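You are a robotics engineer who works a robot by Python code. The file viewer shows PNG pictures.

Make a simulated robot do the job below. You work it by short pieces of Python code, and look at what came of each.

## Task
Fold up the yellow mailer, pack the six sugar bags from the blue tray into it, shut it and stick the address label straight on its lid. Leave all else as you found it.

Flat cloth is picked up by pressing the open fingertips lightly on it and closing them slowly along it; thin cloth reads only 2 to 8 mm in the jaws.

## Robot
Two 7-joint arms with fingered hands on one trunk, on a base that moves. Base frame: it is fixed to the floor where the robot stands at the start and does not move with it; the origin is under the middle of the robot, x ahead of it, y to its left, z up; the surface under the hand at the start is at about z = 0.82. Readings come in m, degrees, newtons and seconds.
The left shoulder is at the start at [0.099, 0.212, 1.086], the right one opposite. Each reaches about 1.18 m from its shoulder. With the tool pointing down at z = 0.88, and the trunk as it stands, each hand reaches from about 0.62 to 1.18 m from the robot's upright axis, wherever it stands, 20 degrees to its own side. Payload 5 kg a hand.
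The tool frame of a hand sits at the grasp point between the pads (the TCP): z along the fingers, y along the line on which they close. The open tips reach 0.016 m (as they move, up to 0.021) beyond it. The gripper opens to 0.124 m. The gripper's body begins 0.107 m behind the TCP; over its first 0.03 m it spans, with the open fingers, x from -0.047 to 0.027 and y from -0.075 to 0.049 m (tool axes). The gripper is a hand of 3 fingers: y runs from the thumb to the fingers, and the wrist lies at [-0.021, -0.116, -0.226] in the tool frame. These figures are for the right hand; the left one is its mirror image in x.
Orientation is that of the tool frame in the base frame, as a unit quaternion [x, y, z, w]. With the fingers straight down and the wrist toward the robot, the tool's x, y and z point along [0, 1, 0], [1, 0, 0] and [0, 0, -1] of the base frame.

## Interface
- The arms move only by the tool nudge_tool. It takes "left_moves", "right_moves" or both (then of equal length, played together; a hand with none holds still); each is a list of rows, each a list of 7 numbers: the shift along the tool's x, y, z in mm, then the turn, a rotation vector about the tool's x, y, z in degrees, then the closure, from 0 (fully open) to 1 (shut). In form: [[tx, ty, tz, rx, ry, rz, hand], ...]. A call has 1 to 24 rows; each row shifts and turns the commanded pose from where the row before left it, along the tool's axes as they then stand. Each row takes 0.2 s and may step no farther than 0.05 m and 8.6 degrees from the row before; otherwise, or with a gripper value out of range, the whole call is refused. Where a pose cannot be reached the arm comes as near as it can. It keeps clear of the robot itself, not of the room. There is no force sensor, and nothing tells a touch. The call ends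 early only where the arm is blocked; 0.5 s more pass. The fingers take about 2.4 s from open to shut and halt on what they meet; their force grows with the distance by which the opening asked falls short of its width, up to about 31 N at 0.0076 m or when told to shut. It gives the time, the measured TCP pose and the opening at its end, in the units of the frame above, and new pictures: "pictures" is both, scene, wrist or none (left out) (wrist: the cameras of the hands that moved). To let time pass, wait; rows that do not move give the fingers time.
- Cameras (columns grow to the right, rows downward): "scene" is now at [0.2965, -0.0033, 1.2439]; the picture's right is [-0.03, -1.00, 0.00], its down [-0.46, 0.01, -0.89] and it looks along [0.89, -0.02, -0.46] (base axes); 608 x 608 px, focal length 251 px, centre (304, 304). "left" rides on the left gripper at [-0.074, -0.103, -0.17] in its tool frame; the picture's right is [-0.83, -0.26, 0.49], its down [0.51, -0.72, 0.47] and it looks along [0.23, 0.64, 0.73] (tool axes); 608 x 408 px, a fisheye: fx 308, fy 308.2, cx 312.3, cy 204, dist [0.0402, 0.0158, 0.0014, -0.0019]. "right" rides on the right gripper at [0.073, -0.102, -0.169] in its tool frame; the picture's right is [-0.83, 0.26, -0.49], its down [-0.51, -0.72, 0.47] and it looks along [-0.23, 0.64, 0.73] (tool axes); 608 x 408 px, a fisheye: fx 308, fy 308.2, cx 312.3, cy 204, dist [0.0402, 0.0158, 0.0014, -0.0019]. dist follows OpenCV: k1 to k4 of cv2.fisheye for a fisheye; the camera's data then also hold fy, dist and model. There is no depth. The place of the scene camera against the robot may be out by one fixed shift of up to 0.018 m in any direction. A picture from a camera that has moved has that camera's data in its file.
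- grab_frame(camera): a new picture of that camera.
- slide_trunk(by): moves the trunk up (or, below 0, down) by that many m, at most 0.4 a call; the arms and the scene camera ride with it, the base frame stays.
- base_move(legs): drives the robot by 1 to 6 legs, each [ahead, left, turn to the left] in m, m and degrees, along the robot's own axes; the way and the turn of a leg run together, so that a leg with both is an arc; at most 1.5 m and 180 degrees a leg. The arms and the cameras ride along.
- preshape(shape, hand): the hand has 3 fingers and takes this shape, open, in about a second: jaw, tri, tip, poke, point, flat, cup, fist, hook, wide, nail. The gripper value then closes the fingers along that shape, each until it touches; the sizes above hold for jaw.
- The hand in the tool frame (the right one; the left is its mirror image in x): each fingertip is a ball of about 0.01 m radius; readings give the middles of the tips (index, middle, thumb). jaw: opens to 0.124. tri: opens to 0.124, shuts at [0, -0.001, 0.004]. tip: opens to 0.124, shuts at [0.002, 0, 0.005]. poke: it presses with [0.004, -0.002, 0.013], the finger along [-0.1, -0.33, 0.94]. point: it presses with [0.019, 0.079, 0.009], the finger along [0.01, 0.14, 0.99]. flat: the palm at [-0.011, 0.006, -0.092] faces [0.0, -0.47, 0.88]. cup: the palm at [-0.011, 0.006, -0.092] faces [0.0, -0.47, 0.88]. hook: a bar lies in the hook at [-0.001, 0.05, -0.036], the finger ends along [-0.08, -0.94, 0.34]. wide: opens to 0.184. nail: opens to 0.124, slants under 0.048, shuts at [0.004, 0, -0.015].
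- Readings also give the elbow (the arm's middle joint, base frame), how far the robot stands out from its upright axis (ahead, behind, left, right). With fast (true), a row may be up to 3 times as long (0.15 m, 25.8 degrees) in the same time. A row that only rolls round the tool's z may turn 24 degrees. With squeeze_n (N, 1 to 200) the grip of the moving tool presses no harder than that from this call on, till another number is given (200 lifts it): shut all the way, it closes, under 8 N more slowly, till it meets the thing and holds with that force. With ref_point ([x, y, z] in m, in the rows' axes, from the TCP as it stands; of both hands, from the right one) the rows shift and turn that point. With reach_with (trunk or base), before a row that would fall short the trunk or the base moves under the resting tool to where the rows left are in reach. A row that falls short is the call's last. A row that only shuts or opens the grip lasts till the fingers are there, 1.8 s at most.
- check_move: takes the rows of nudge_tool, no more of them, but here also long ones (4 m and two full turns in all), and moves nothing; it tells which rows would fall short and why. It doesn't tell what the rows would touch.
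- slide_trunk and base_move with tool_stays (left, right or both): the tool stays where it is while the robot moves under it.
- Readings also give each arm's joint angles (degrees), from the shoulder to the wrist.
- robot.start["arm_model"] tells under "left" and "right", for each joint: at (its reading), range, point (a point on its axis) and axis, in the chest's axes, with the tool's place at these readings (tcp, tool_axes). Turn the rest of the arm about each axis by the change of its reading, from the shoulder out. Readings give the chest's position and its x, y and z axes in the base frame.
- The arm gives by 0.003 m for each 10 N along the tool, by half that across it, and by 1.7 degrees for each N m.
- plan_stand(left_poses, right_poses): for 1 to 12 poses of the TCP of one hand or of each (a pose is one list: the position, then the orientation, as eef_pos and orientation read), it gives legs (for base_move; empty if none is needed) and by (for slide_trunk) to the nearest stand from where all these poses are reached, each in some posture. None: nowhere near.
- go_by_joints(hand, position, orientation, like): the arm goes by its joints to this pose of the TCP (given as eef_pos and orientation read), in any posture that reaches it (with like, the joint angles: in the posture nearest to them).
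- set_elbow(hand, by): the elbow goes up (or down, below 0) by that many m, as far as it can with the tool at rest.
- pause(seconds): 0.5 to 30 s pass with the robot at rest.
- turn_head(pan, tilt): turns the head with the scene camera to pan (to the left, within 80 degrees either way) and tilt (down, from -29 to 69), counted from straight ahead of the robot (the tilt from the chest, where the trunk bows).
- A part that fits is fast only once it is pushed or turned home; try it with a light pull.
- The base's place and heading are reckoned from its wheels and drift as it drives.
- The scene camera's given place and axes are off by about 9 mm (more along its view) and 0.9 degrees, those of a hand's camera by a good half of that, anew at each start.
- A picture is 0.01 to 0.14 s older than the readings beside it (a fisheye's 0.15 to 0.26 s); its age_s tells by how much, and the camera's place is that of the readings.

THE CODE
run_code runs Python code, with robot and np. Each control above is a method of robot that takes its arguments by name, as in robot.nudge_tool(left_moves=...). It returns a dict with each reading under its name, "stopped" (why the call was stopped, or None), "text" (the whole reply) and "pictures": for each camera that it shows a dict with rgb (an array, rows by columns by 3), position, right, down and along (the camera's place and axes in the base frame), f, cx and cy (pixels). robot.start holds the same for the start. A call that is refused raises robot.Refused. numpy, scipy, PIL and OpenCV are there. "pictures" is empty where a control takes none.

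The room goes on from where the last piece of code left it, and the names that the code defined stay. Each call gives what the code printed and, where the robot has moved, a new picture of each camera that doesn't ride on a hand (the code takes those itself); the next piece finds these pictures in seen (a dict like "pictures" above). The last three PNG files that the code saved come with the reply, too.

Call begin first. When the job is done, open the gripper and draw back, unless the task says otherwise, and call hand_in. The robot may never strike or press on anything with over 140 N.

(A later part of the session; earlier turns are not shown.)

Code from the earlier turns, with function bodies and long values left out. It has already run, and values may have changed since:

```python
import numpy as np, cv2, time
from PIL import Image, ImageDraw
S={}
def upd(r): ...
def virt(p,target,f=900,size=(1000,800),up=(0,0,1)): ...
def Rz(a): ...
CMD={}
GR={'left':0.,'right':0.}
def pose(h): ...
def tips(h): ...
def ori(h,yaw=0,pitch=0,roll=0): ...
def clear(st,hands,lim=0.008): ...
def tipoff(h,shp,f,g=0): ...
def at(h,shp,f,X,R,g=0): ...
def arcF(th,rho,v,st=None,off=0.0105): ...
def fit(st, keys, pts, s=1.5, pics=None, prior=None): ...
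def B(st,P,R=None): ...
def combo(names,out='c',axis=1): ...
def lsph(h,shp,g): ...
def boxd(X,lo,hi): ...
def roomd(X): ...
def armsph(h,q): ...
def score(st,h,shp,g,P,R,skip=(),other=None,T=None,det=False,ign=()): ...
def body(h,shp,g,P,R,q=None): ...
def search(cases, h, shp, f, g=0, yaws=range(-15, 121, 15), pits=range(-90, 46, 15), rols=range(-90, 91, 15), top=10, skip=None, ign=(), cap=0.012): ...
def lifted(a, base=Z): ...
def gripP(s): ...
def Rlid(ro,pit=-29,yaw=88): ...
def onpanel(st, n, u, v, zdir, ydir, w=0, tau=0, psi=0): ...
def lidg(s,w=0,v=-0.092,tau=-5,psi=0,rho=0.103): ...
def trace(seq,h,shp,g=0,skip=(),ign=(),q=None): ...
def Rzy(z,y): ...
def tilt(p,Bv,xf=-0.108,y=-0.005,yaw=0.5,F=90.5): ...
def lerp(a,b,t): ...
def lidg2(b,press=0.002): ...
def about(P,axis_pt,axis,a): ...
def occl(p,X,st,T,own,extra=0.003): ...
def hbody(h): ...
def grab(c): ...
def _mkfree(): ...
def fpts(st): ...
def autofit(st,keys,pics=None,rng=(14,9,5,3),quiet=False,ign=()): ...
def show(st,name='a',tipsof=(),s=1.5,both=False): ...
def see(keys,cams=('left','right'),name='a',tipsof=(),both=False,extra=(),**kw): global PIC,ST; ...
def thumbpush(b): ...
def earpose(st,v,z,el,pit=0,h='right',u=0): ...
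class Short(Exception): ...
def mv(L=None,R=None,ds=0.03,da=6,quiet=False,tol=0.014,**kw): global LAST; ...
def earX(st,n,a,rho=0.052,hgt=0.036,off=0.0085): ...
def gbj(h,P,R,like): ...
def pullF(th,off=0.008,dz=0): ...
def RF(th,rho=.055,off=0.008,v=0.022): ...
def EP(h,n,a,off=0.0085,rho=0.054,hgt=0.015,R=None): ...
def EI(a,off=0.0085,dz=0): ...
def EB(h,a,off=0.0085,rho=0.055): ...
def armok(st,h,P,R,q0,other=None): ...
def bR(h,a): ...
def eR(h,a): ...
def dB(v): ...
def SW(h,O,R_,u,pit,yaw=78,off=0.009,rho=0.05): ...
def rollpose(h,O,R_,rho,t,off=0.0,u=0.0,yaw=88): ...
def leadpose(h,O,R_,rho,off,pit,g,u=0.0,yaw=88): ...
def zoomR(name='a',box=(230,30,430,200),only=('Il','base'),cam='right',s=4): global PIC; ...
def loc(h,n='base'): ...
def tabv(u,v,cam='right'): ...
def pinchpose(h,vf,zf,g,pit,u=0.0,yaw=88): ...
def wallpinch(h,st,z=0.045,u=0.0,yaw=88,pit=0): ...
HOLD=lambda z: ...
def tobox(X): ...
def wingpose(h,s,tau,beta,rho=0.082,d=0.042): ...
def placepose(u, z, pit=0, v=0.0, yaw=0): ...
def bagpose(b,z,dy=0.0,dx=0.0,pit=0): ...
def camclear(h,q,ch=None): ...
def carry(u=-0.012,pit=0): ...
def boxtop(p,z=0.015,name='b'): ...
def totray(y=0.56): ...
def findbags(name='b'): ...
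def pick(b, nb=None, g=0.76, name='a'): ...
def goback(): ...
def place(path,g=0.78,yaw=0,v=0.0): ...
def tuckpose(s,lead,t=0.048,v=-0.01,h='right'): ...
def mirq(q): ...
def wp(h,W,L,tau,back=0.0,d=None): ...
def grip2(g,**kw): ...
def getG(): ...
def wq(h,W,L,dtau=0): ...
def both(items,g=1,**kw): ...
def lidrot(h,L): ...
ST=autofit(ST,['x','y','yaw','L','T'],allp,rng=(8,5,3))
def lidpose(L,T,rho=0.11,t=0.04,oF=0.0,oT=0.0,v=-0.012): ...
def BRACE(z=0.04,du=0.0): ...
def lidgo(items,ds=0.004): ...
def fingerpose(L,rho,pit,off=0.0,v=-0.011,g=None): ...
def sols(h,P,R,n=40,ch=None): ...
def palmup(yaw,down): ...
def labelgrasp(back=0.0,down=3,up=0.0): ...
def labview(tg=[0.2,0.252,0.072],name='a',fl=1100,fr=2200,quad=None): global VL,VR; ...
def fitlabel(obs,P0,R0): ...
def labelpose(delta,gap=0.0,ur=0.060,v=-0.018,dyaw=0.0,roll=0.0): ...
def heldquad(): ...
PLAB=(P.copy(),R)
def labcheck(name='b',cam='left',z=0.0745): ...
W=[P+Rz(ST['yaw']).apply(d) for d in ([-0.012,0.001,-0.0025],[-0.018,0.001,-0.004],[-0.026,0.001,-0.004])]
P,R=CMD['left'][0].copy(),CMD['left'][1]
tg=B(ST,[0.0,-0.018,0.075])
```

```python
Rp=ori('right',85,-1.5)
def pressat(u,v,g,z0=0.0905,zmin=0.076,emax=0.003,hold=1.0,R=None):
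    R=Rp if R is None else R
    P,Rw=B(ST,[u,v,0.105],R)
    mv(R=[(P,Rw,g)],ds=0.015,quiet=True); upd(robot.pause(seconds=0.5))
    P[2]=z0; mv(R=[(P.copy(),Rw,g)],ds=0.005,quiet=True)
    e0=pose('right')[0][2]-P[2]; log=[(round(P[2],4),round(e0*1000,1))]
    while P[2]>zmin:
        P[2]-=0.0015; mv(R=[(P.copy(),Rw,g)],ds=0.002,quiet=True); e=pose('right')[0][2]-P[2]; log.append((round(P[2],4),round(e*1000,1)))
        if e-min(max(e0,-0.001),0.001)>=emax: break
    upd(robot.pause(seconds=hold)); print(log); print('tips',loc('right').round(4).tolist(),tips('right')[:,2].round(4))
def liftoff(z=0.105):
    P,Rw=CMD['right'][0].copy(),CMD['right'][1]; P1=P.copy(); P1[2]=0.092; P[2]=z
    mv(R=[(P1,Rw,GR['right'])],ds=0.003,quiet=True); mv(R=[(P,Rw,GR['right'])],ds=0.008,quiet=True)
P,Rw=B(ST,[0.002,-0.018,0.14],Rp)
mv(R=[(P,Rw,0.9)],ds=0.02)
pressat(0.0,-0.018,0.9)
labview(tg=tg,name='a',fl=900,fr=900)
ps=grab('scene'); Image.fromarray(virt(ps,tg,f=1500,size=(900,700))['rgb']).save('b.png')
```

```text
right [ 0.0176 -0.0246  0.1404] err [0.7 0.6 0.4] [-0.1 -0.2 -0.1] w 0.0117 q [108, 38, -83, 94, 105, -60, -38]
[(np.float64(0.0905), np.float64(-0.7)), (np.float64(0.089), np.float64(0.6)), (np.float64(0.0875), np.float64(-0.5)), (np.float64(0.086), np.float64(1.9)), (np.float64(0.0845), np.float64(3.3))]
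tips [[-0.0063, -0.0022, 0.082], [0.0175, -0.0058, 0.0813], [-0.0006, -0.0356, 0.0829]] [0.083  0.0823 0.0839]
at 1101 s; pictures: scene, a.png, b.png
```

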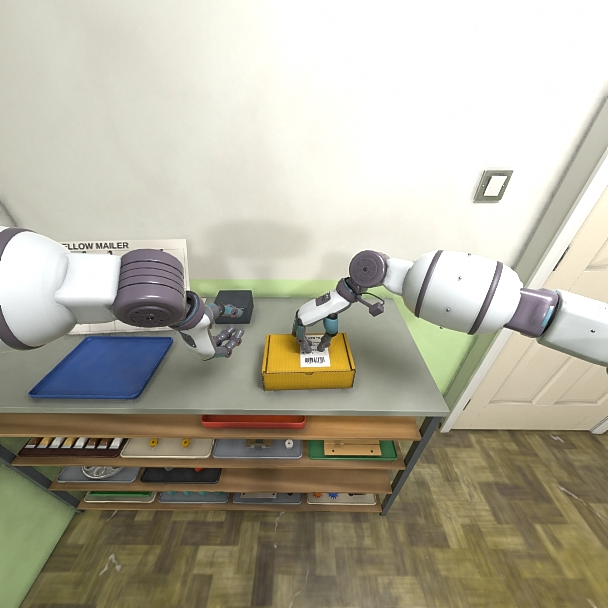

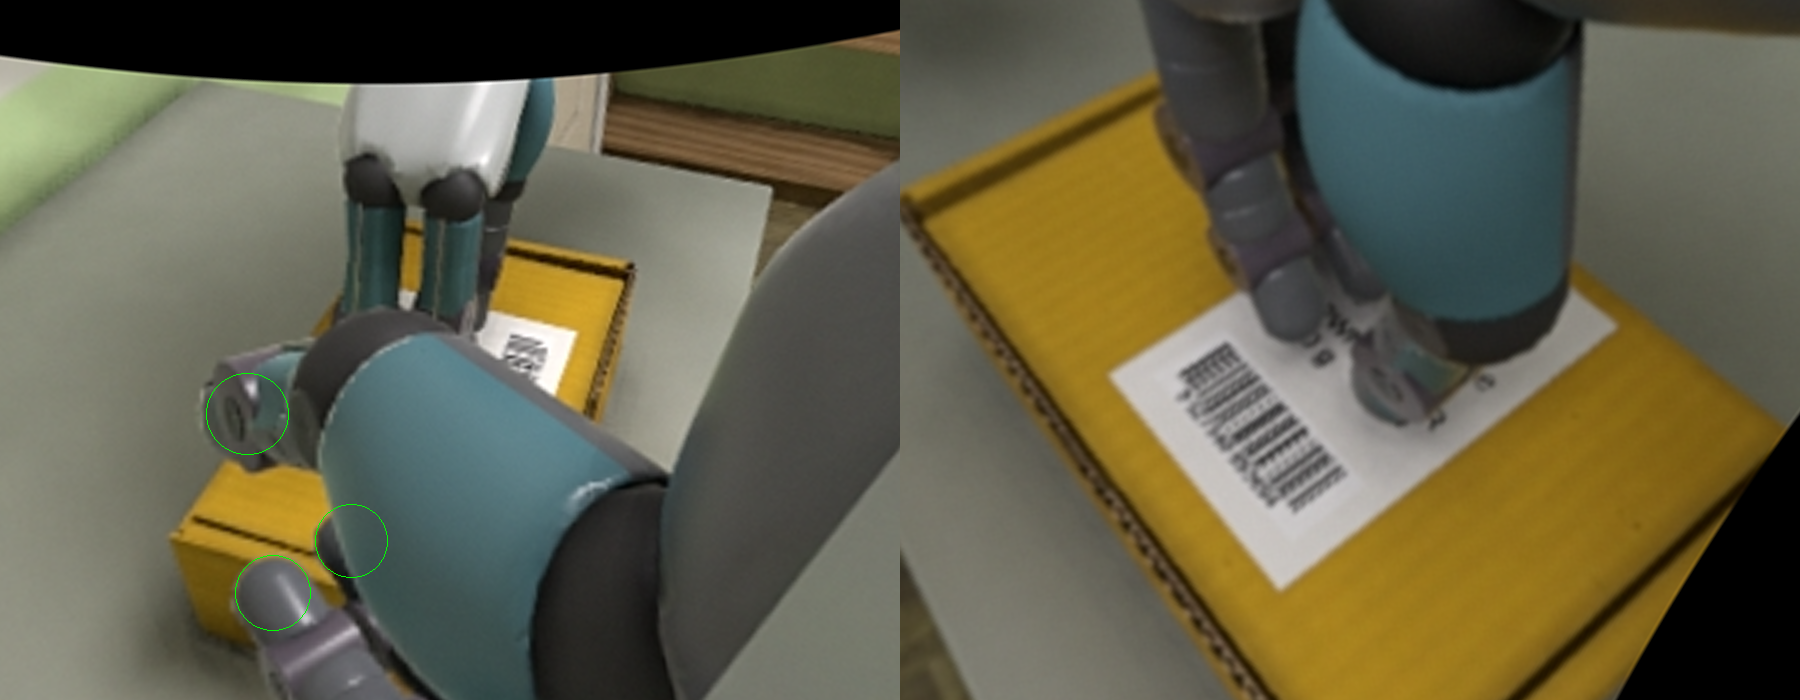

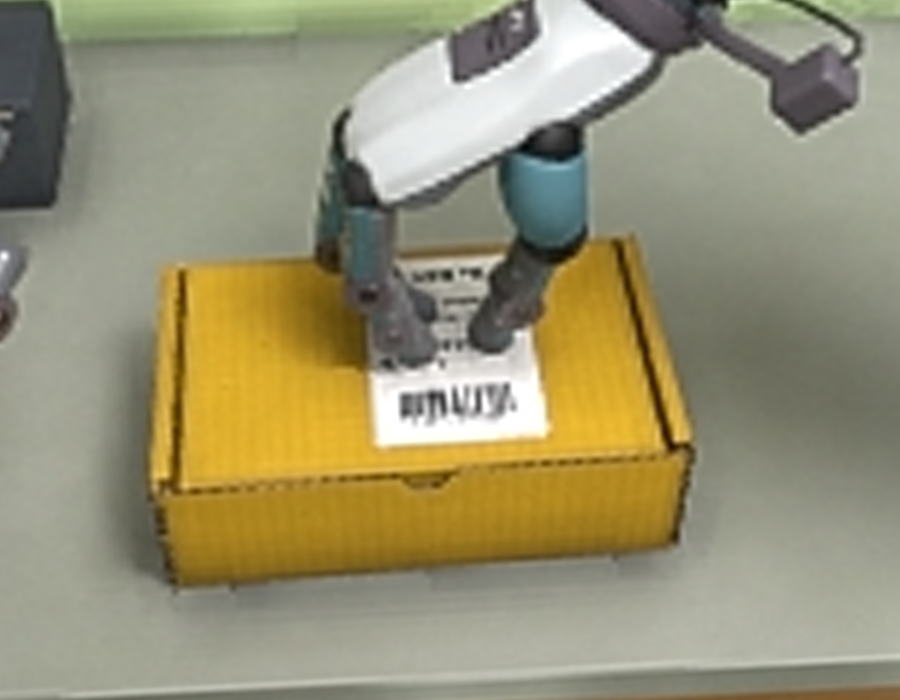

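```python
P,Rw=CMD['right'][0].copy(),CMD['right'][1]; P[2]-=0.001
mv(R=[(P,Rw,0.9)],ds=0.002); upd(robot.pause(seconds=1.5)); print(tips('right')[:,2])
liftoff()
pressat(-0.036,-0.018,0.74,emax=0.0035,hold=1.5)
ims=[virt(grab('scene'),tg,f=1500,size=(900,700))['rgb']]
liftoff()
pressat(0.036,-0.018,0.74,emax=0.0035,hold=1.5)
ims.append(virt(grab('scene'),tg,f=1500,size=(900,700))['rgb'])
Image.fromarray(np.hstack(ims)).save('b.png')
labview(tg=tg,name='a',fl=900,fr=900)
```

```text
right [ 0.0157 -0.0264  0.0875] err [ 0.8 -1.1  4. ] [-0.4 -0.3 -0.1] w 0.0132 q [105, 38, -84, 94, 103, -57, -40]
[0.0834 0.0828 0.0835]
[(np.float64(0.0905), np.float64(-0.3)), (np.float64(0.089), np.float64(0.4)), (np.float64(0.0875), np.float64(-1.3)), (np.float64(0.086), np.float64(-0.4)), (np.float64(0.0845), np.float64(1.3)), (np.float64(0.083), np.float64(2.6)), (np.float64(0.0815), np.float64(2.6)), (np.float64(0.08), np.float64(3.9))]
tips [[-0.0419, 0.0101, 0.0788], [-0.0172, 0.0084, 0.079], [-0.0382, -0.0429, 0.0784]] [0.0798 0.08   0.0794]
[(np.float64(0.0905), np.float64(0.3)), (np.float64(0.089), np.float64(0.6)), (np.float64(0.0875), np.float64(-0.7)), (np.float64(0.086), np.float64(1.6)), (np.float64(0.0845), np.float64(3.4)), (np.float64(0.083), np.float64(4.5))]
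tips [[0.0302, 0.0089, 0.0829], [0.0549, 0.0071, 0.0831], [0.0343, -0.0441, 0.0829]] [0.0839 0.0841 0.0839]
at 1122 s; pictures: scene, b.png, a.png
```

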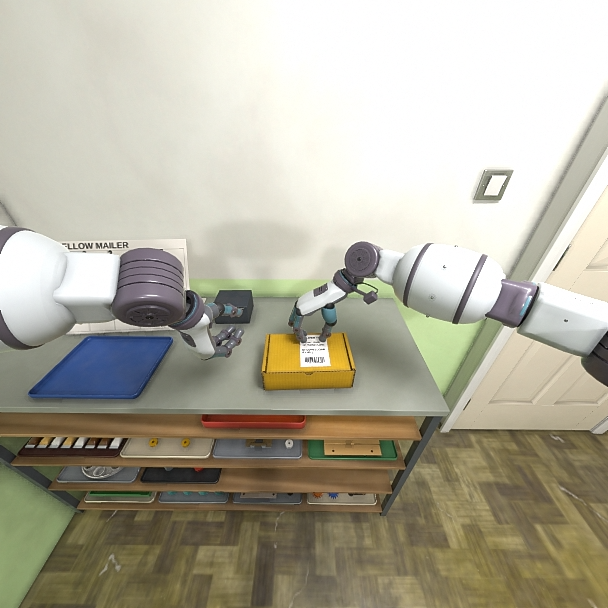

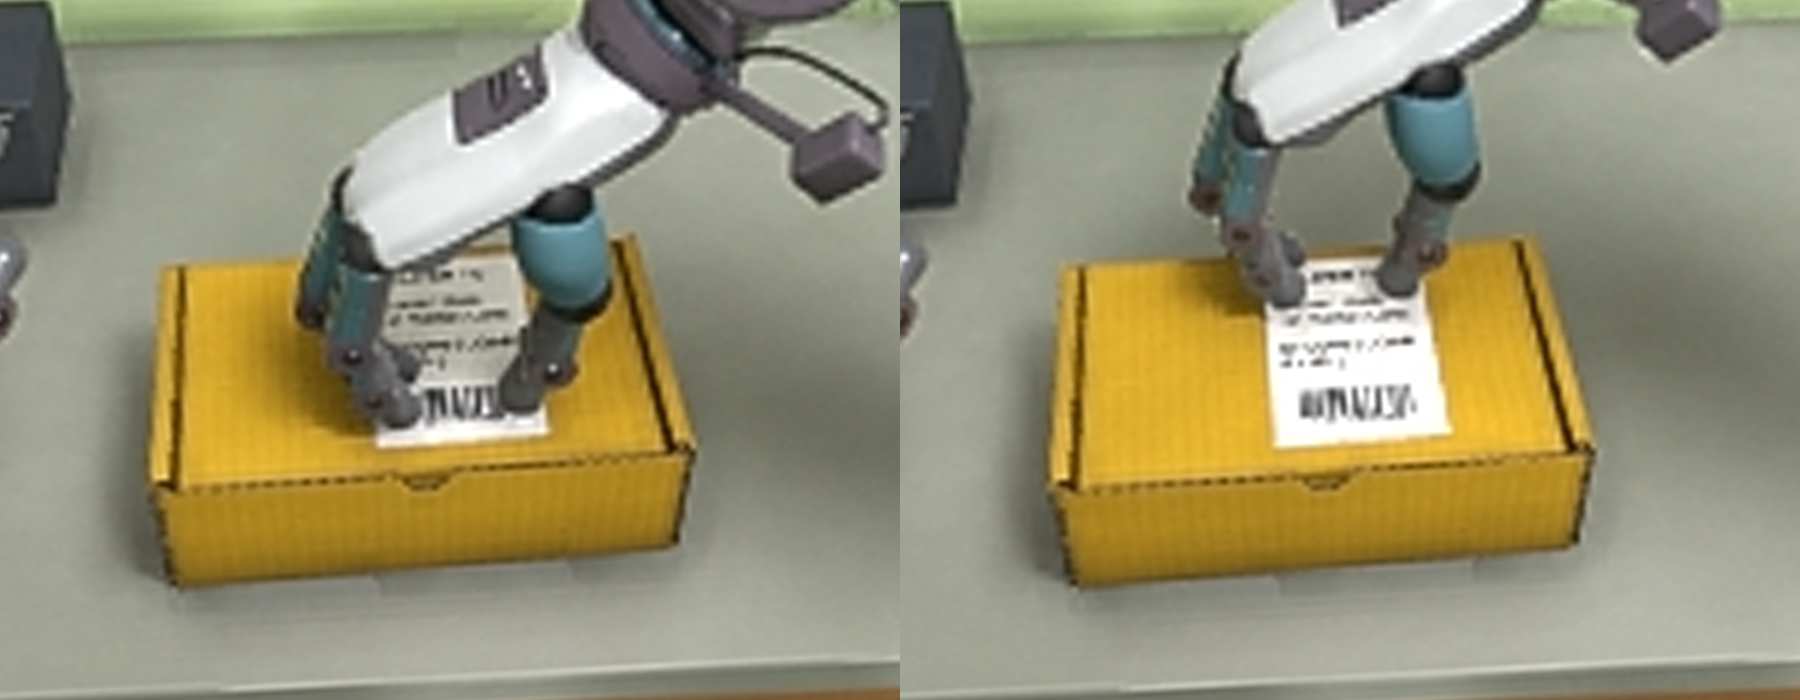

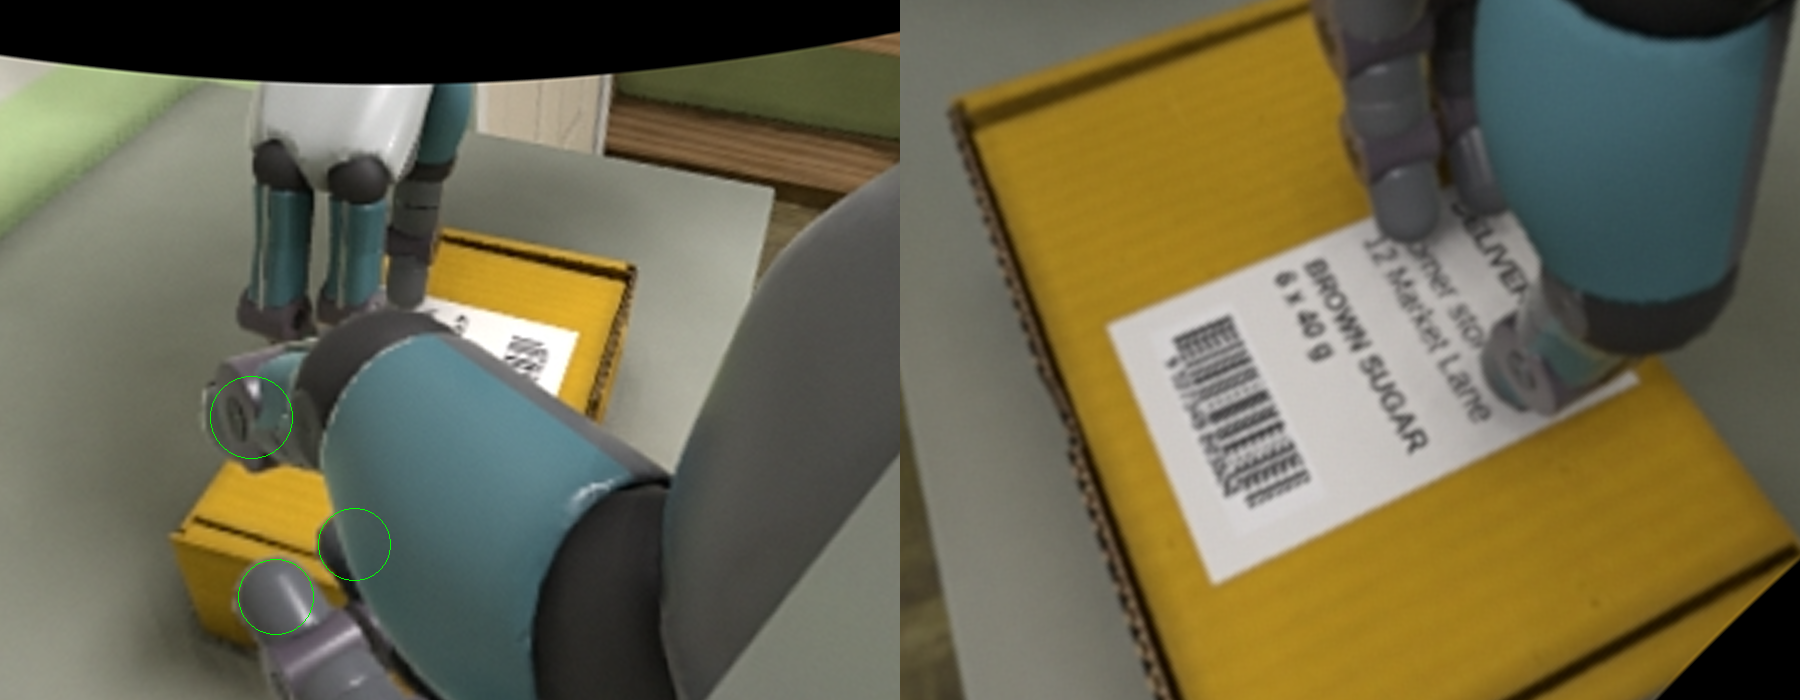

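```python
liftoff()
for u,v,g in [(0.040,-0.019,0.92),(0.016,-0.017,0.72),(-0.018,-0.017,0.72),(-0.041,-0.018,0.92),(0.0,-0.018,1.0)]:
    pressat(u,v,g,emax=0.003,hold=1.0); liftoff()
P,Rw=B(ST,[0.05,-0.06,0.16],Rp)
mv(R=[(P,Rw,0.7)],ds=0.015); upd(robot.pause(seconds=1.0))
labview(tg=tg,name='a',fl=900,fr=900)
_=labcheck('b','right')
Image.fromarray(virt(grab('scene'),tg,f=1500,size=(900,700))['rgb']).save('c.png')
```

```text
[(np.float64(0.0905), np.float64(-0.6)), (np.float64(0.089), np.float64(0.4)), (np.float64(0.0875), np.float64(-0.3)), (np.float64(0.086), np.float64(0.8)), (np.float64(0.0845), np.float64(2.2)), (np.float64(0.083), np.float64(4.5))]
tips [[0.0316, -0.0032, 0.0819], [0.0569, -0.0045, 0.0825], [0.0376, -0.0336, 0.0827]] [0.0829 0.0835 0.0837]
[(np.float64(0.0905), np.float64(0.2)), (np.float64(0.089), np.float64(0.9)), (np.float64(0.0875), np.float64(0.4)), (np.float64(0.086), np.float64(1.6)), (np.float64(0.0845), np.float64(2.7)), (np.float64(0.083), np.float64(4.0))]
tips [[0.0099, 0.0137, 0.0817], [0.0341, 0.0109, 0.0811], [0.0139, -0.0426, 0.0829]] [0.0827 0.0821 0.0839]
[(np.float64(0.0905), np.float64(0.4)), (np.float64(0.089), np.float64(1.0)), (np.float64(0.0875), np.float64(1.3)), (np.float64(0.086), np.float64(-0.2)), (np.float64(0.0845), np.float64(0.9)), (np.float64(0.083), np.float64(1.9)), (np.float64(0.0815), np.float64(3.5))]
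tips [[-0.0246, 0.0123, 0.0801], [-0.0004, 0.0095, 0.0795], [-0.0208, -0.0425, 0.0791]] [0.0811 0.0805 0.0801]
[(np.float64(0.0905), np.float64(2.0)), (np.float64(0.089), np.float64(0.6)), (np.float64(0.0875), np.float64(0.7)), (np.float64(0.086), np.float64(-0.4)), (np.float64(0.0845), np.float64(0.1)), (np.float64(0.083), np.float64(1.3)), (np.float64(0.0815), np.float64(2.6)), (np.float64(0.08), np.float64(4.1))]
tips [[-0.0476, 0.0018, 0.0786], [-0.0242, -0.0015, 0.0786], [-0.0426, -0.0287, 0.0788]] [0.0796 0.0796 0.0798]
[(np.float64(0.0905), np.float64(0.2)), (np.float64(0.089), np.float64(1.0)), (np.float64(0.0875), np.float64(1.1)), (np.float64(0.086), np.float64(1.6)), (np.float64(0.0845), np.float64(2.6)), (np.float64(0.083), np.float64(3.0)), (np.float64(0.0815), np.float64(5.6))]
tips [[-0.0091, -0.0147, 0.0843], [0.0165, -0.0087, 0.0807], [0.0037, -0.0111, 0.0867]] [0.0853 0.0817 0.0877]
right [ 0.0657 -0.0608  0.1593] err [-0.9  4.5 -0.7] [-0.   0.   0.1] w 0.0348 q [109, 37, -80, 86, 109, -65, -45]
at 1174 s; pictures: scene, a.png, b.png, c.png
```

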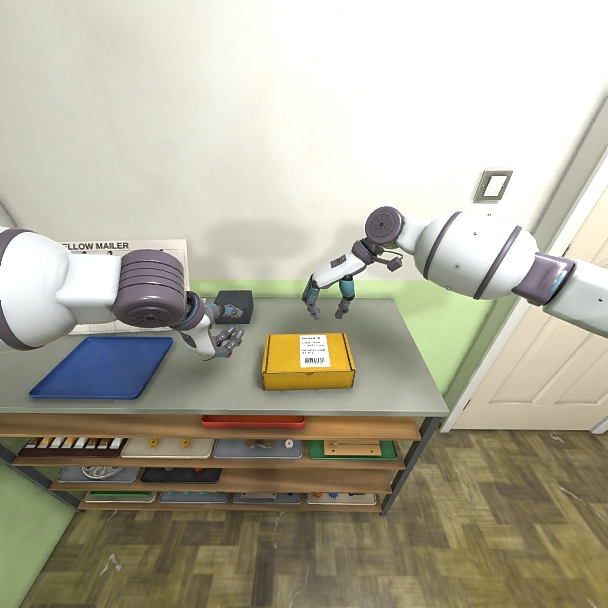

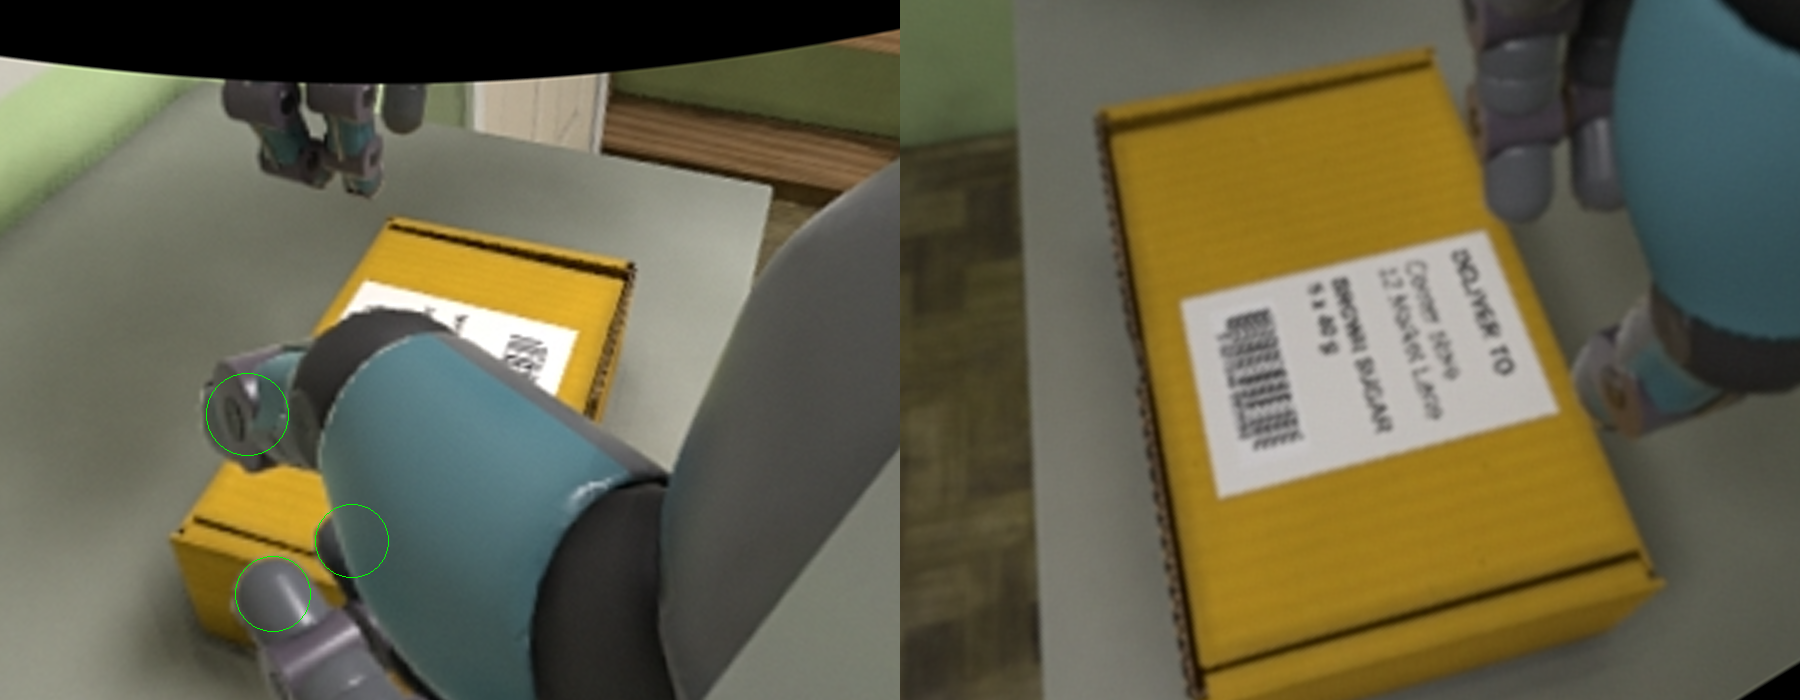

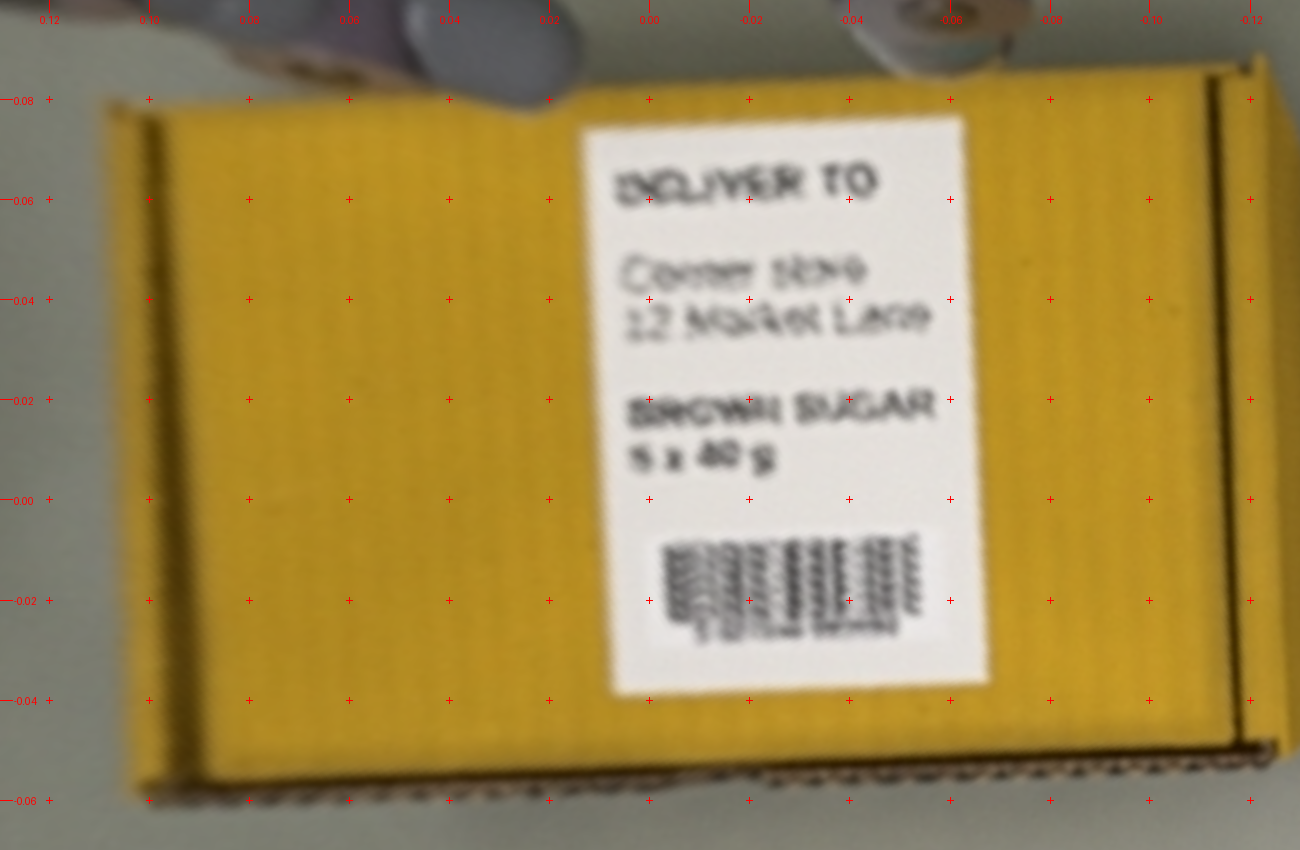

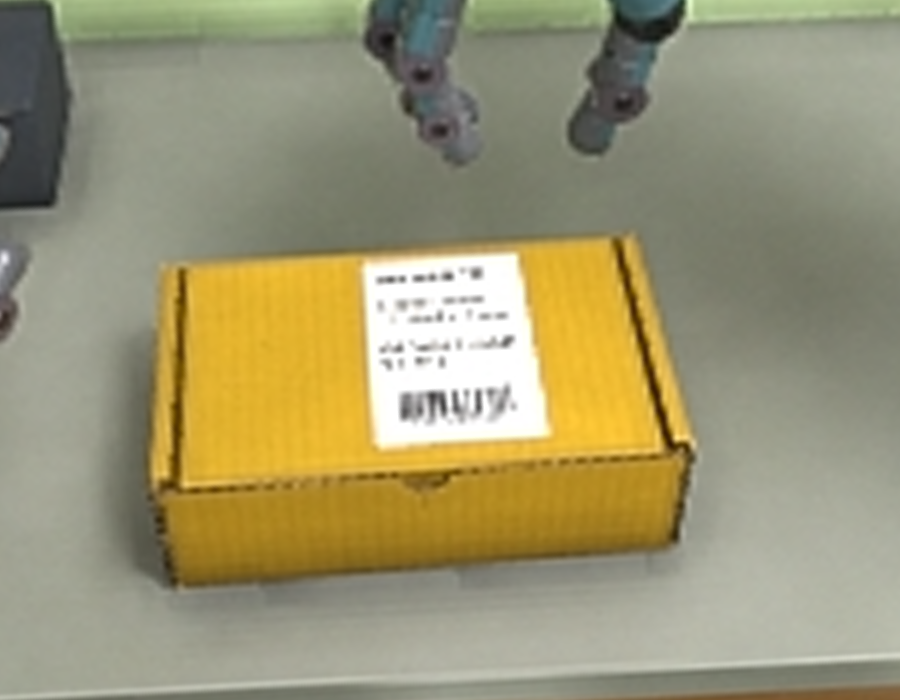

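```python
def vl(): return virt(grab('left'),B(ST,[-0.04,-0.06,0.074]),f=2400,size=(900,700))['rgb']
def vs(): return virt(grab('scene'),tg,f=1500,size=(900,700))['rgb']
A0,S0=vl(),vs()
P,Rw=B(ST,[0.02,-0.021,0.14],Rp); mv(R=[(P,Rw,0.85)],ds=0.015)
pressat(0.02,-0.021,0.85,emax=0.002,hold=0.5)
p0=pose('right')[0]; t0=tips('right')
P,Rw=CMD['right'][0].copy(),CMD['right'][1]
mv(R=[(P+Rz(ST['yaw']).apply([0,0.007,0]),Rw,0.85)],ds=0.001); upd(robot.pause(seconds=0.5))
print('moved',(pose('right')[0]-p0)*1000,((tips('right')-t0)*1000).round(1))
liftoff()
P,Rw=B(ST,[0.05,-0.06,0.16],Rp); mv(R=[(P,Rw,0.7)],ds=0.015); upd(robot.pause(seconds=1.0))
A1,S1=vl(),vs()
Image.fromarray(np.vstack([np.hstack([A0,A1]),np.hstack([S0,S1])])).resize((1440,1120)).save('a.png')
_=labcheck('b','right')
```

```text
right [ 0.0359 -0.0219  0.1396] err [ 0.9  5.6 -0.4] [-0.2 -0.1 -0.1] w 0.0165 q [108, 37, -82, 91, 106, -61, -40]
[(np.float64(0.0905), np.float64(-0.5)), (np.float64(0.089), np.float64(0.0)), (np.float64(0.0875), np.float64(0.4)), (np.float64(0.086), np.float64(1.4)), (np.float64(0.0845), np.float64(2.7))]
tips [[0.0146, 0.0028, 0.0807], [0.0375, 0.0004, 0.0816], [0.0184, -0.0377, 0.0821]] [0.0817 0.0826 0.0831]
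right [ 0.035  -0.0173  0.0869] err [0.3 3.2 2.4] [-0.4 -0.  -0.2] w 0.0176 q [106, 36, -84, 90, 104, -58, -41]
moved [-0.6215  6.3729  0.2   ] [[-0.6  6.4  0.2]
 [-0.6  6.3  0.2]
 [-0.4  7.2 -0.1]]
right [ 0.0662 -0.0615  0.1605] err [-0.4  3.8  0.5] [-0.1  0.  -0.1] w 0.035 q [110, 38, -80, 86, 110, -65, -45]
at 1187 s; pictures: scene, a.png, b.png
```

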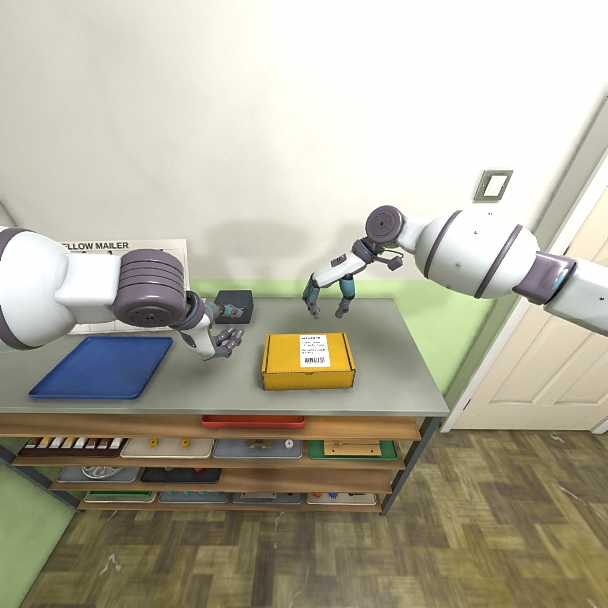

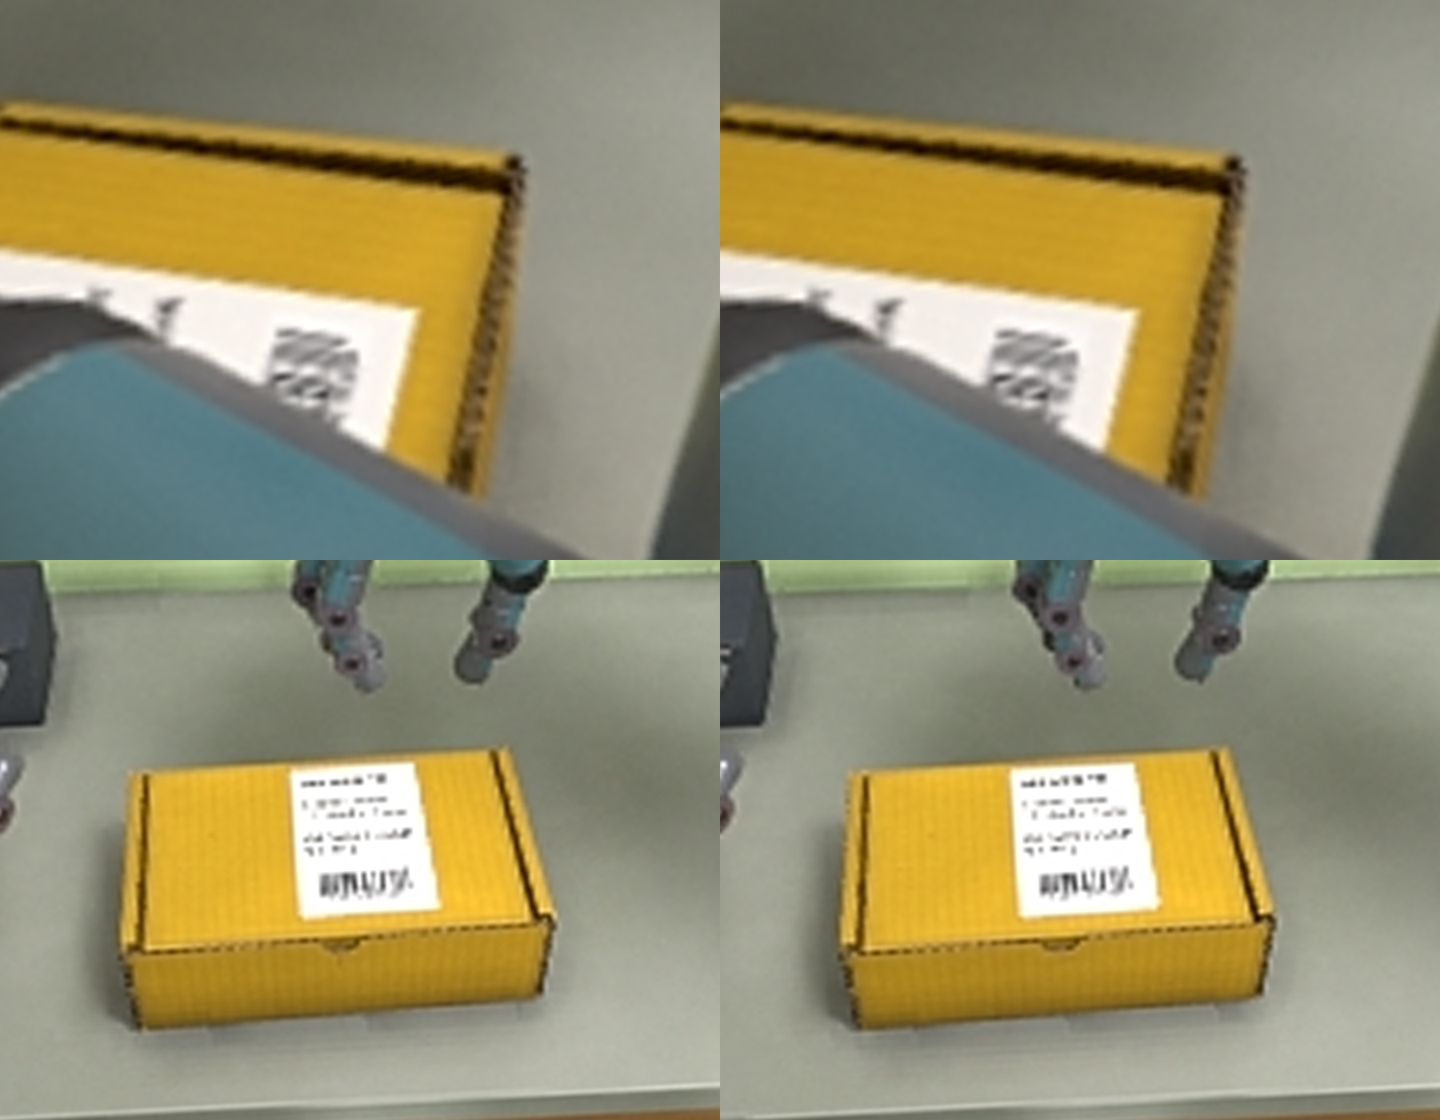

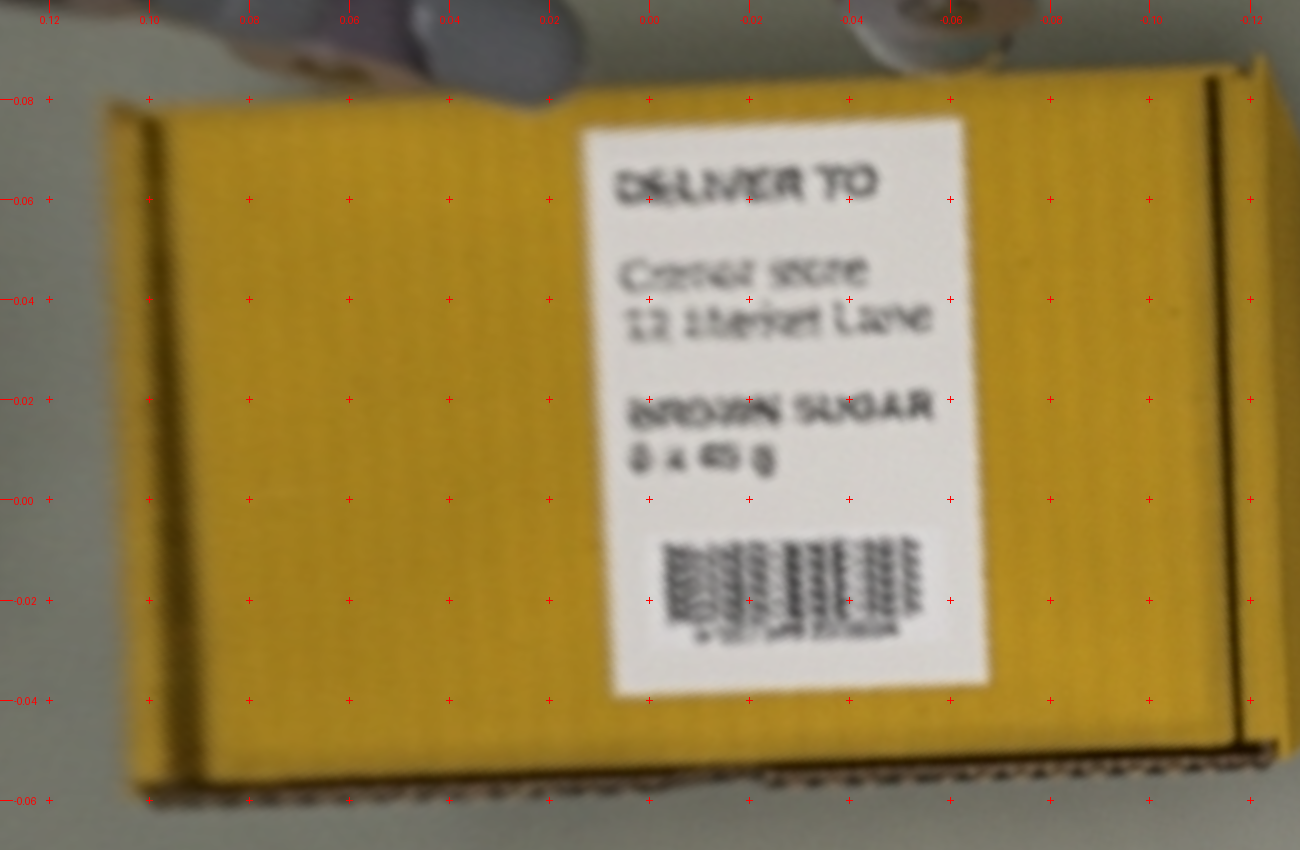

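```python
PR,RR=CMD['right'][0].copy(),CMD['right'][1]; PL,RL=CMD['left'][0].copy(),CMD['left'][1]
mv(R=[(PR+[-0.01,-0.05,0.06],RR,0.5),(np.array([0.0,-0.26,0.26]),Rz(-20)*RR,0.0)],ds=0.02)
mv(L=[(PL+[0.0,0.02,0.05],RL,0.5),(PL+[-0.01,0.07,0.09],RL,0.0)],ds=0.02)
grip2(0.0); upd(robot.pause(seconds=5))
print(pose('left')[0],pose('right')[0],S['left_width'],S['right_width'],camclear('left',np.array(S['left_joint angles'])))
ps=grab('scene')
Image.fromarray(virt(ps,tg,f=1700,size=(900,700))['rgb']).save('a.png')
Image.fromarray(virt(ps,[0.1,0.3,0.0],f=700,size=(1200,700))['rgb']).save('b.png')
Image.fromarray(np.hstack([virt(grab('left'),tg,f=900,size=(900,700))['rgb'],virt(grab('right'),tg,f=1100,size=(900,700))['rgb']])).save('c.png')
```

```text
right [-0.0001 -0.2546  0.2609] err [-0.1  5.4  0.9] [-0.1 -0.3  0. ] w 0.121 q [116, 62, -78, 102, 110, -66, -31]
left [-0.0239  0.2333  0.2867] err [ 0.2 -1.3  1.4] [-0.1  0.2  0.2] w 0.1142 q [146, 69, -112, 130, 80, -64, -144]
[-0.0235  0.2335  0.2864] [ 0.0001 -0.2545  0.2605] 0.1176 0.121 (np.float64(0.0023511240573002154), np.float64(0.11109490809162133))
at 1200 s; pictures: scene, a.png, b.png, c.png
```

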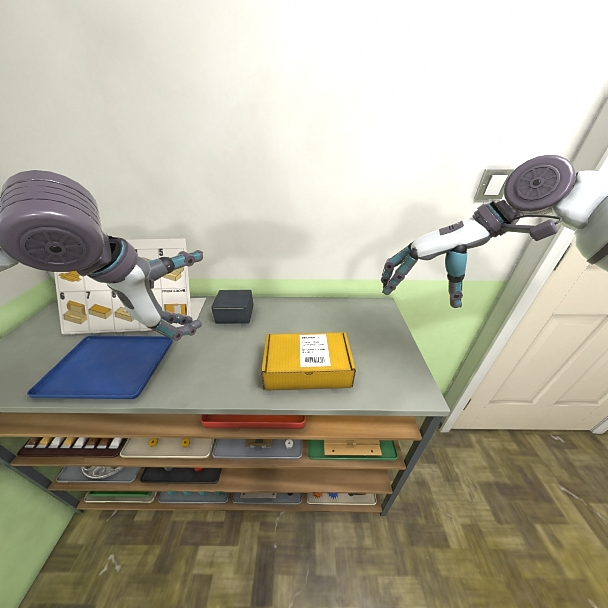

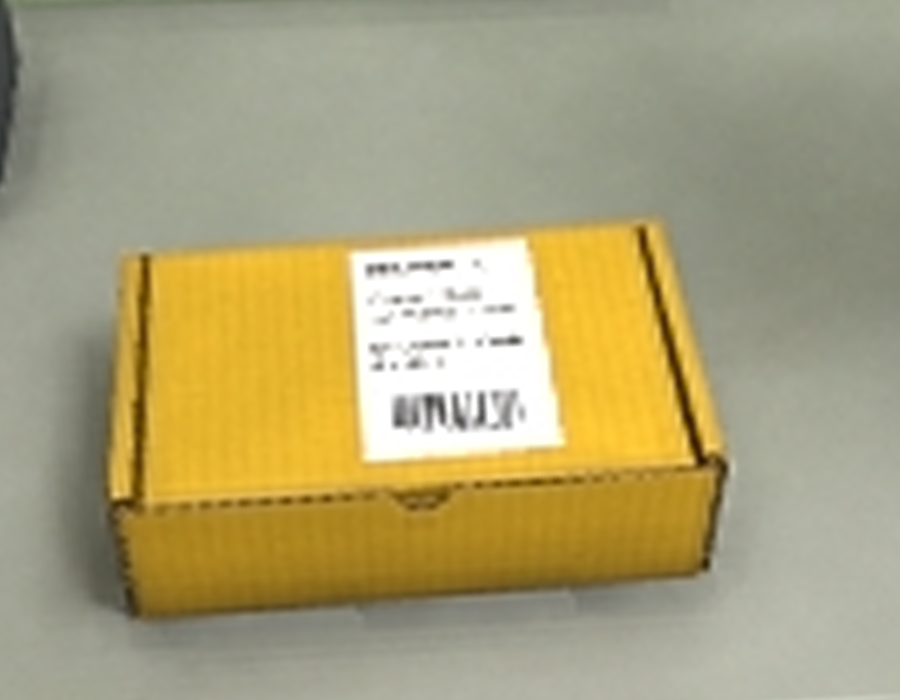

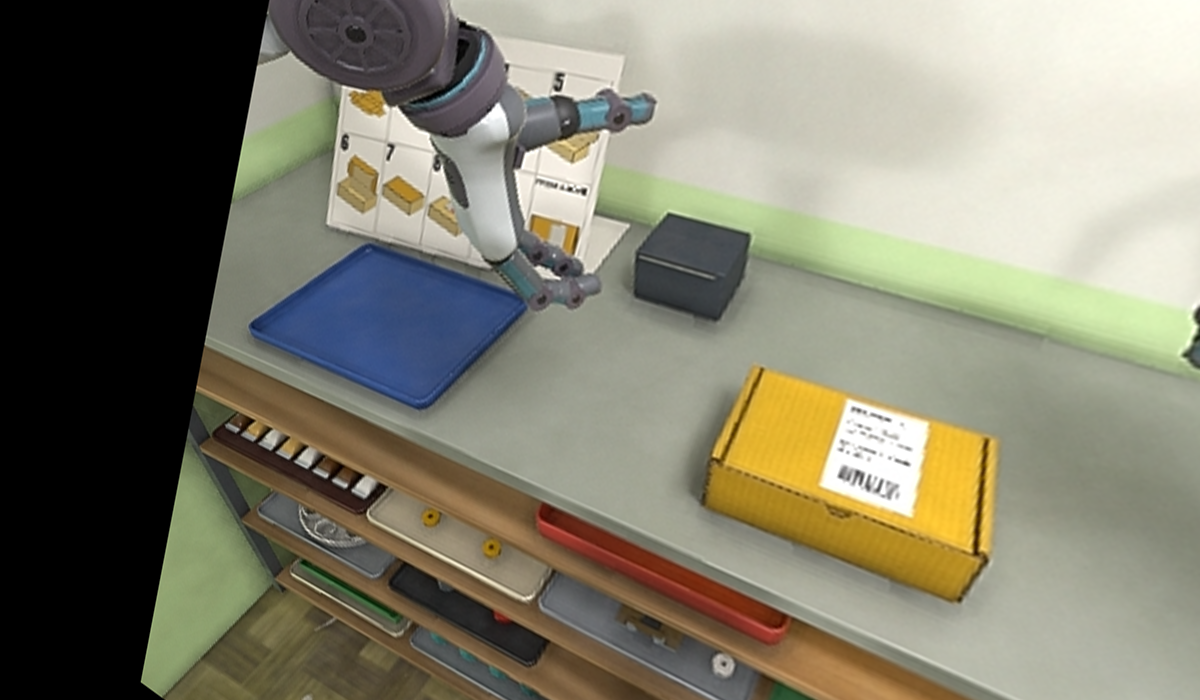

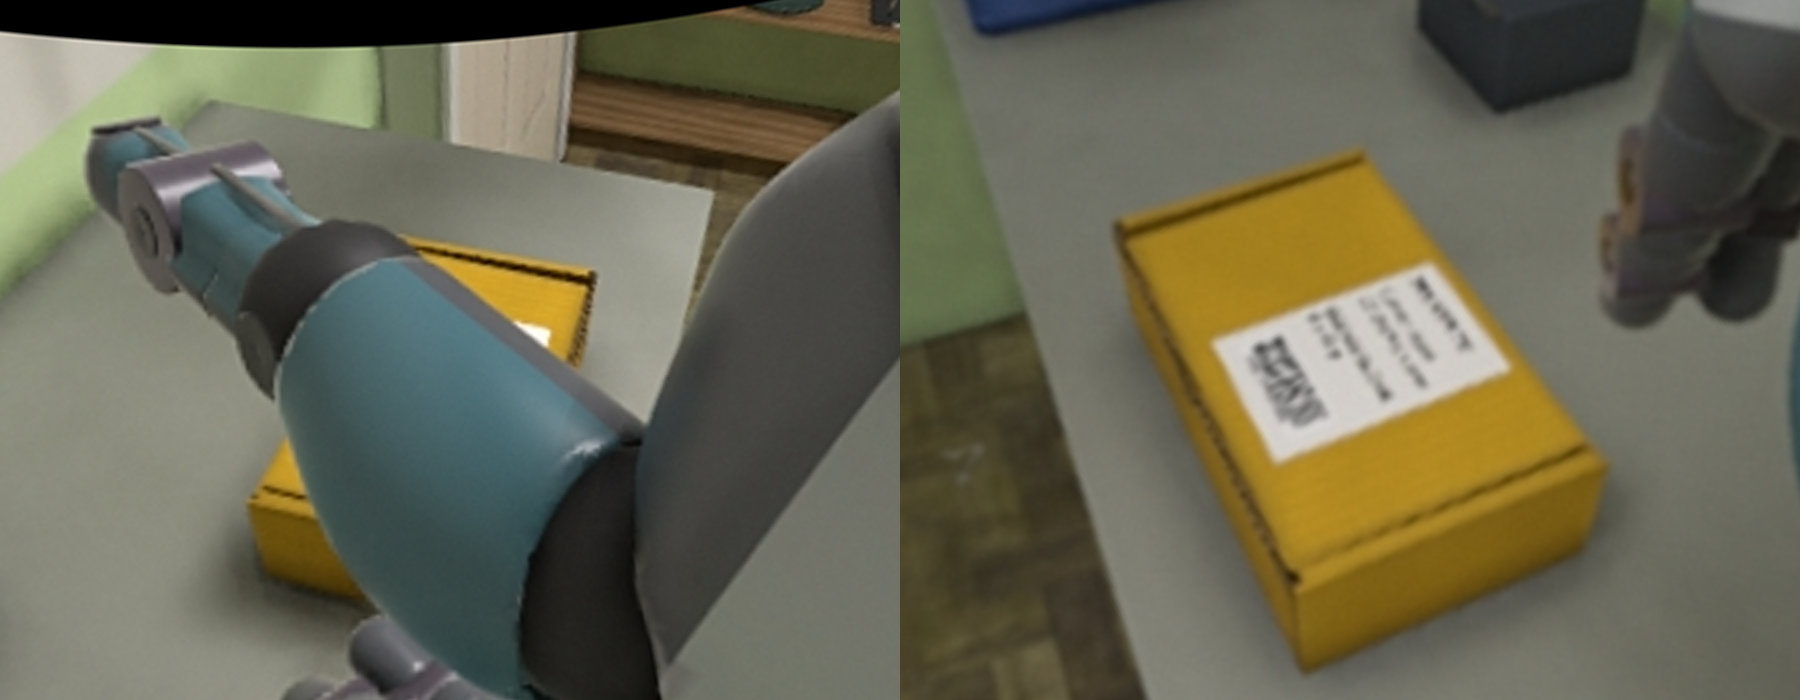

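Request:
hand_in()

```text
Handed in.
```

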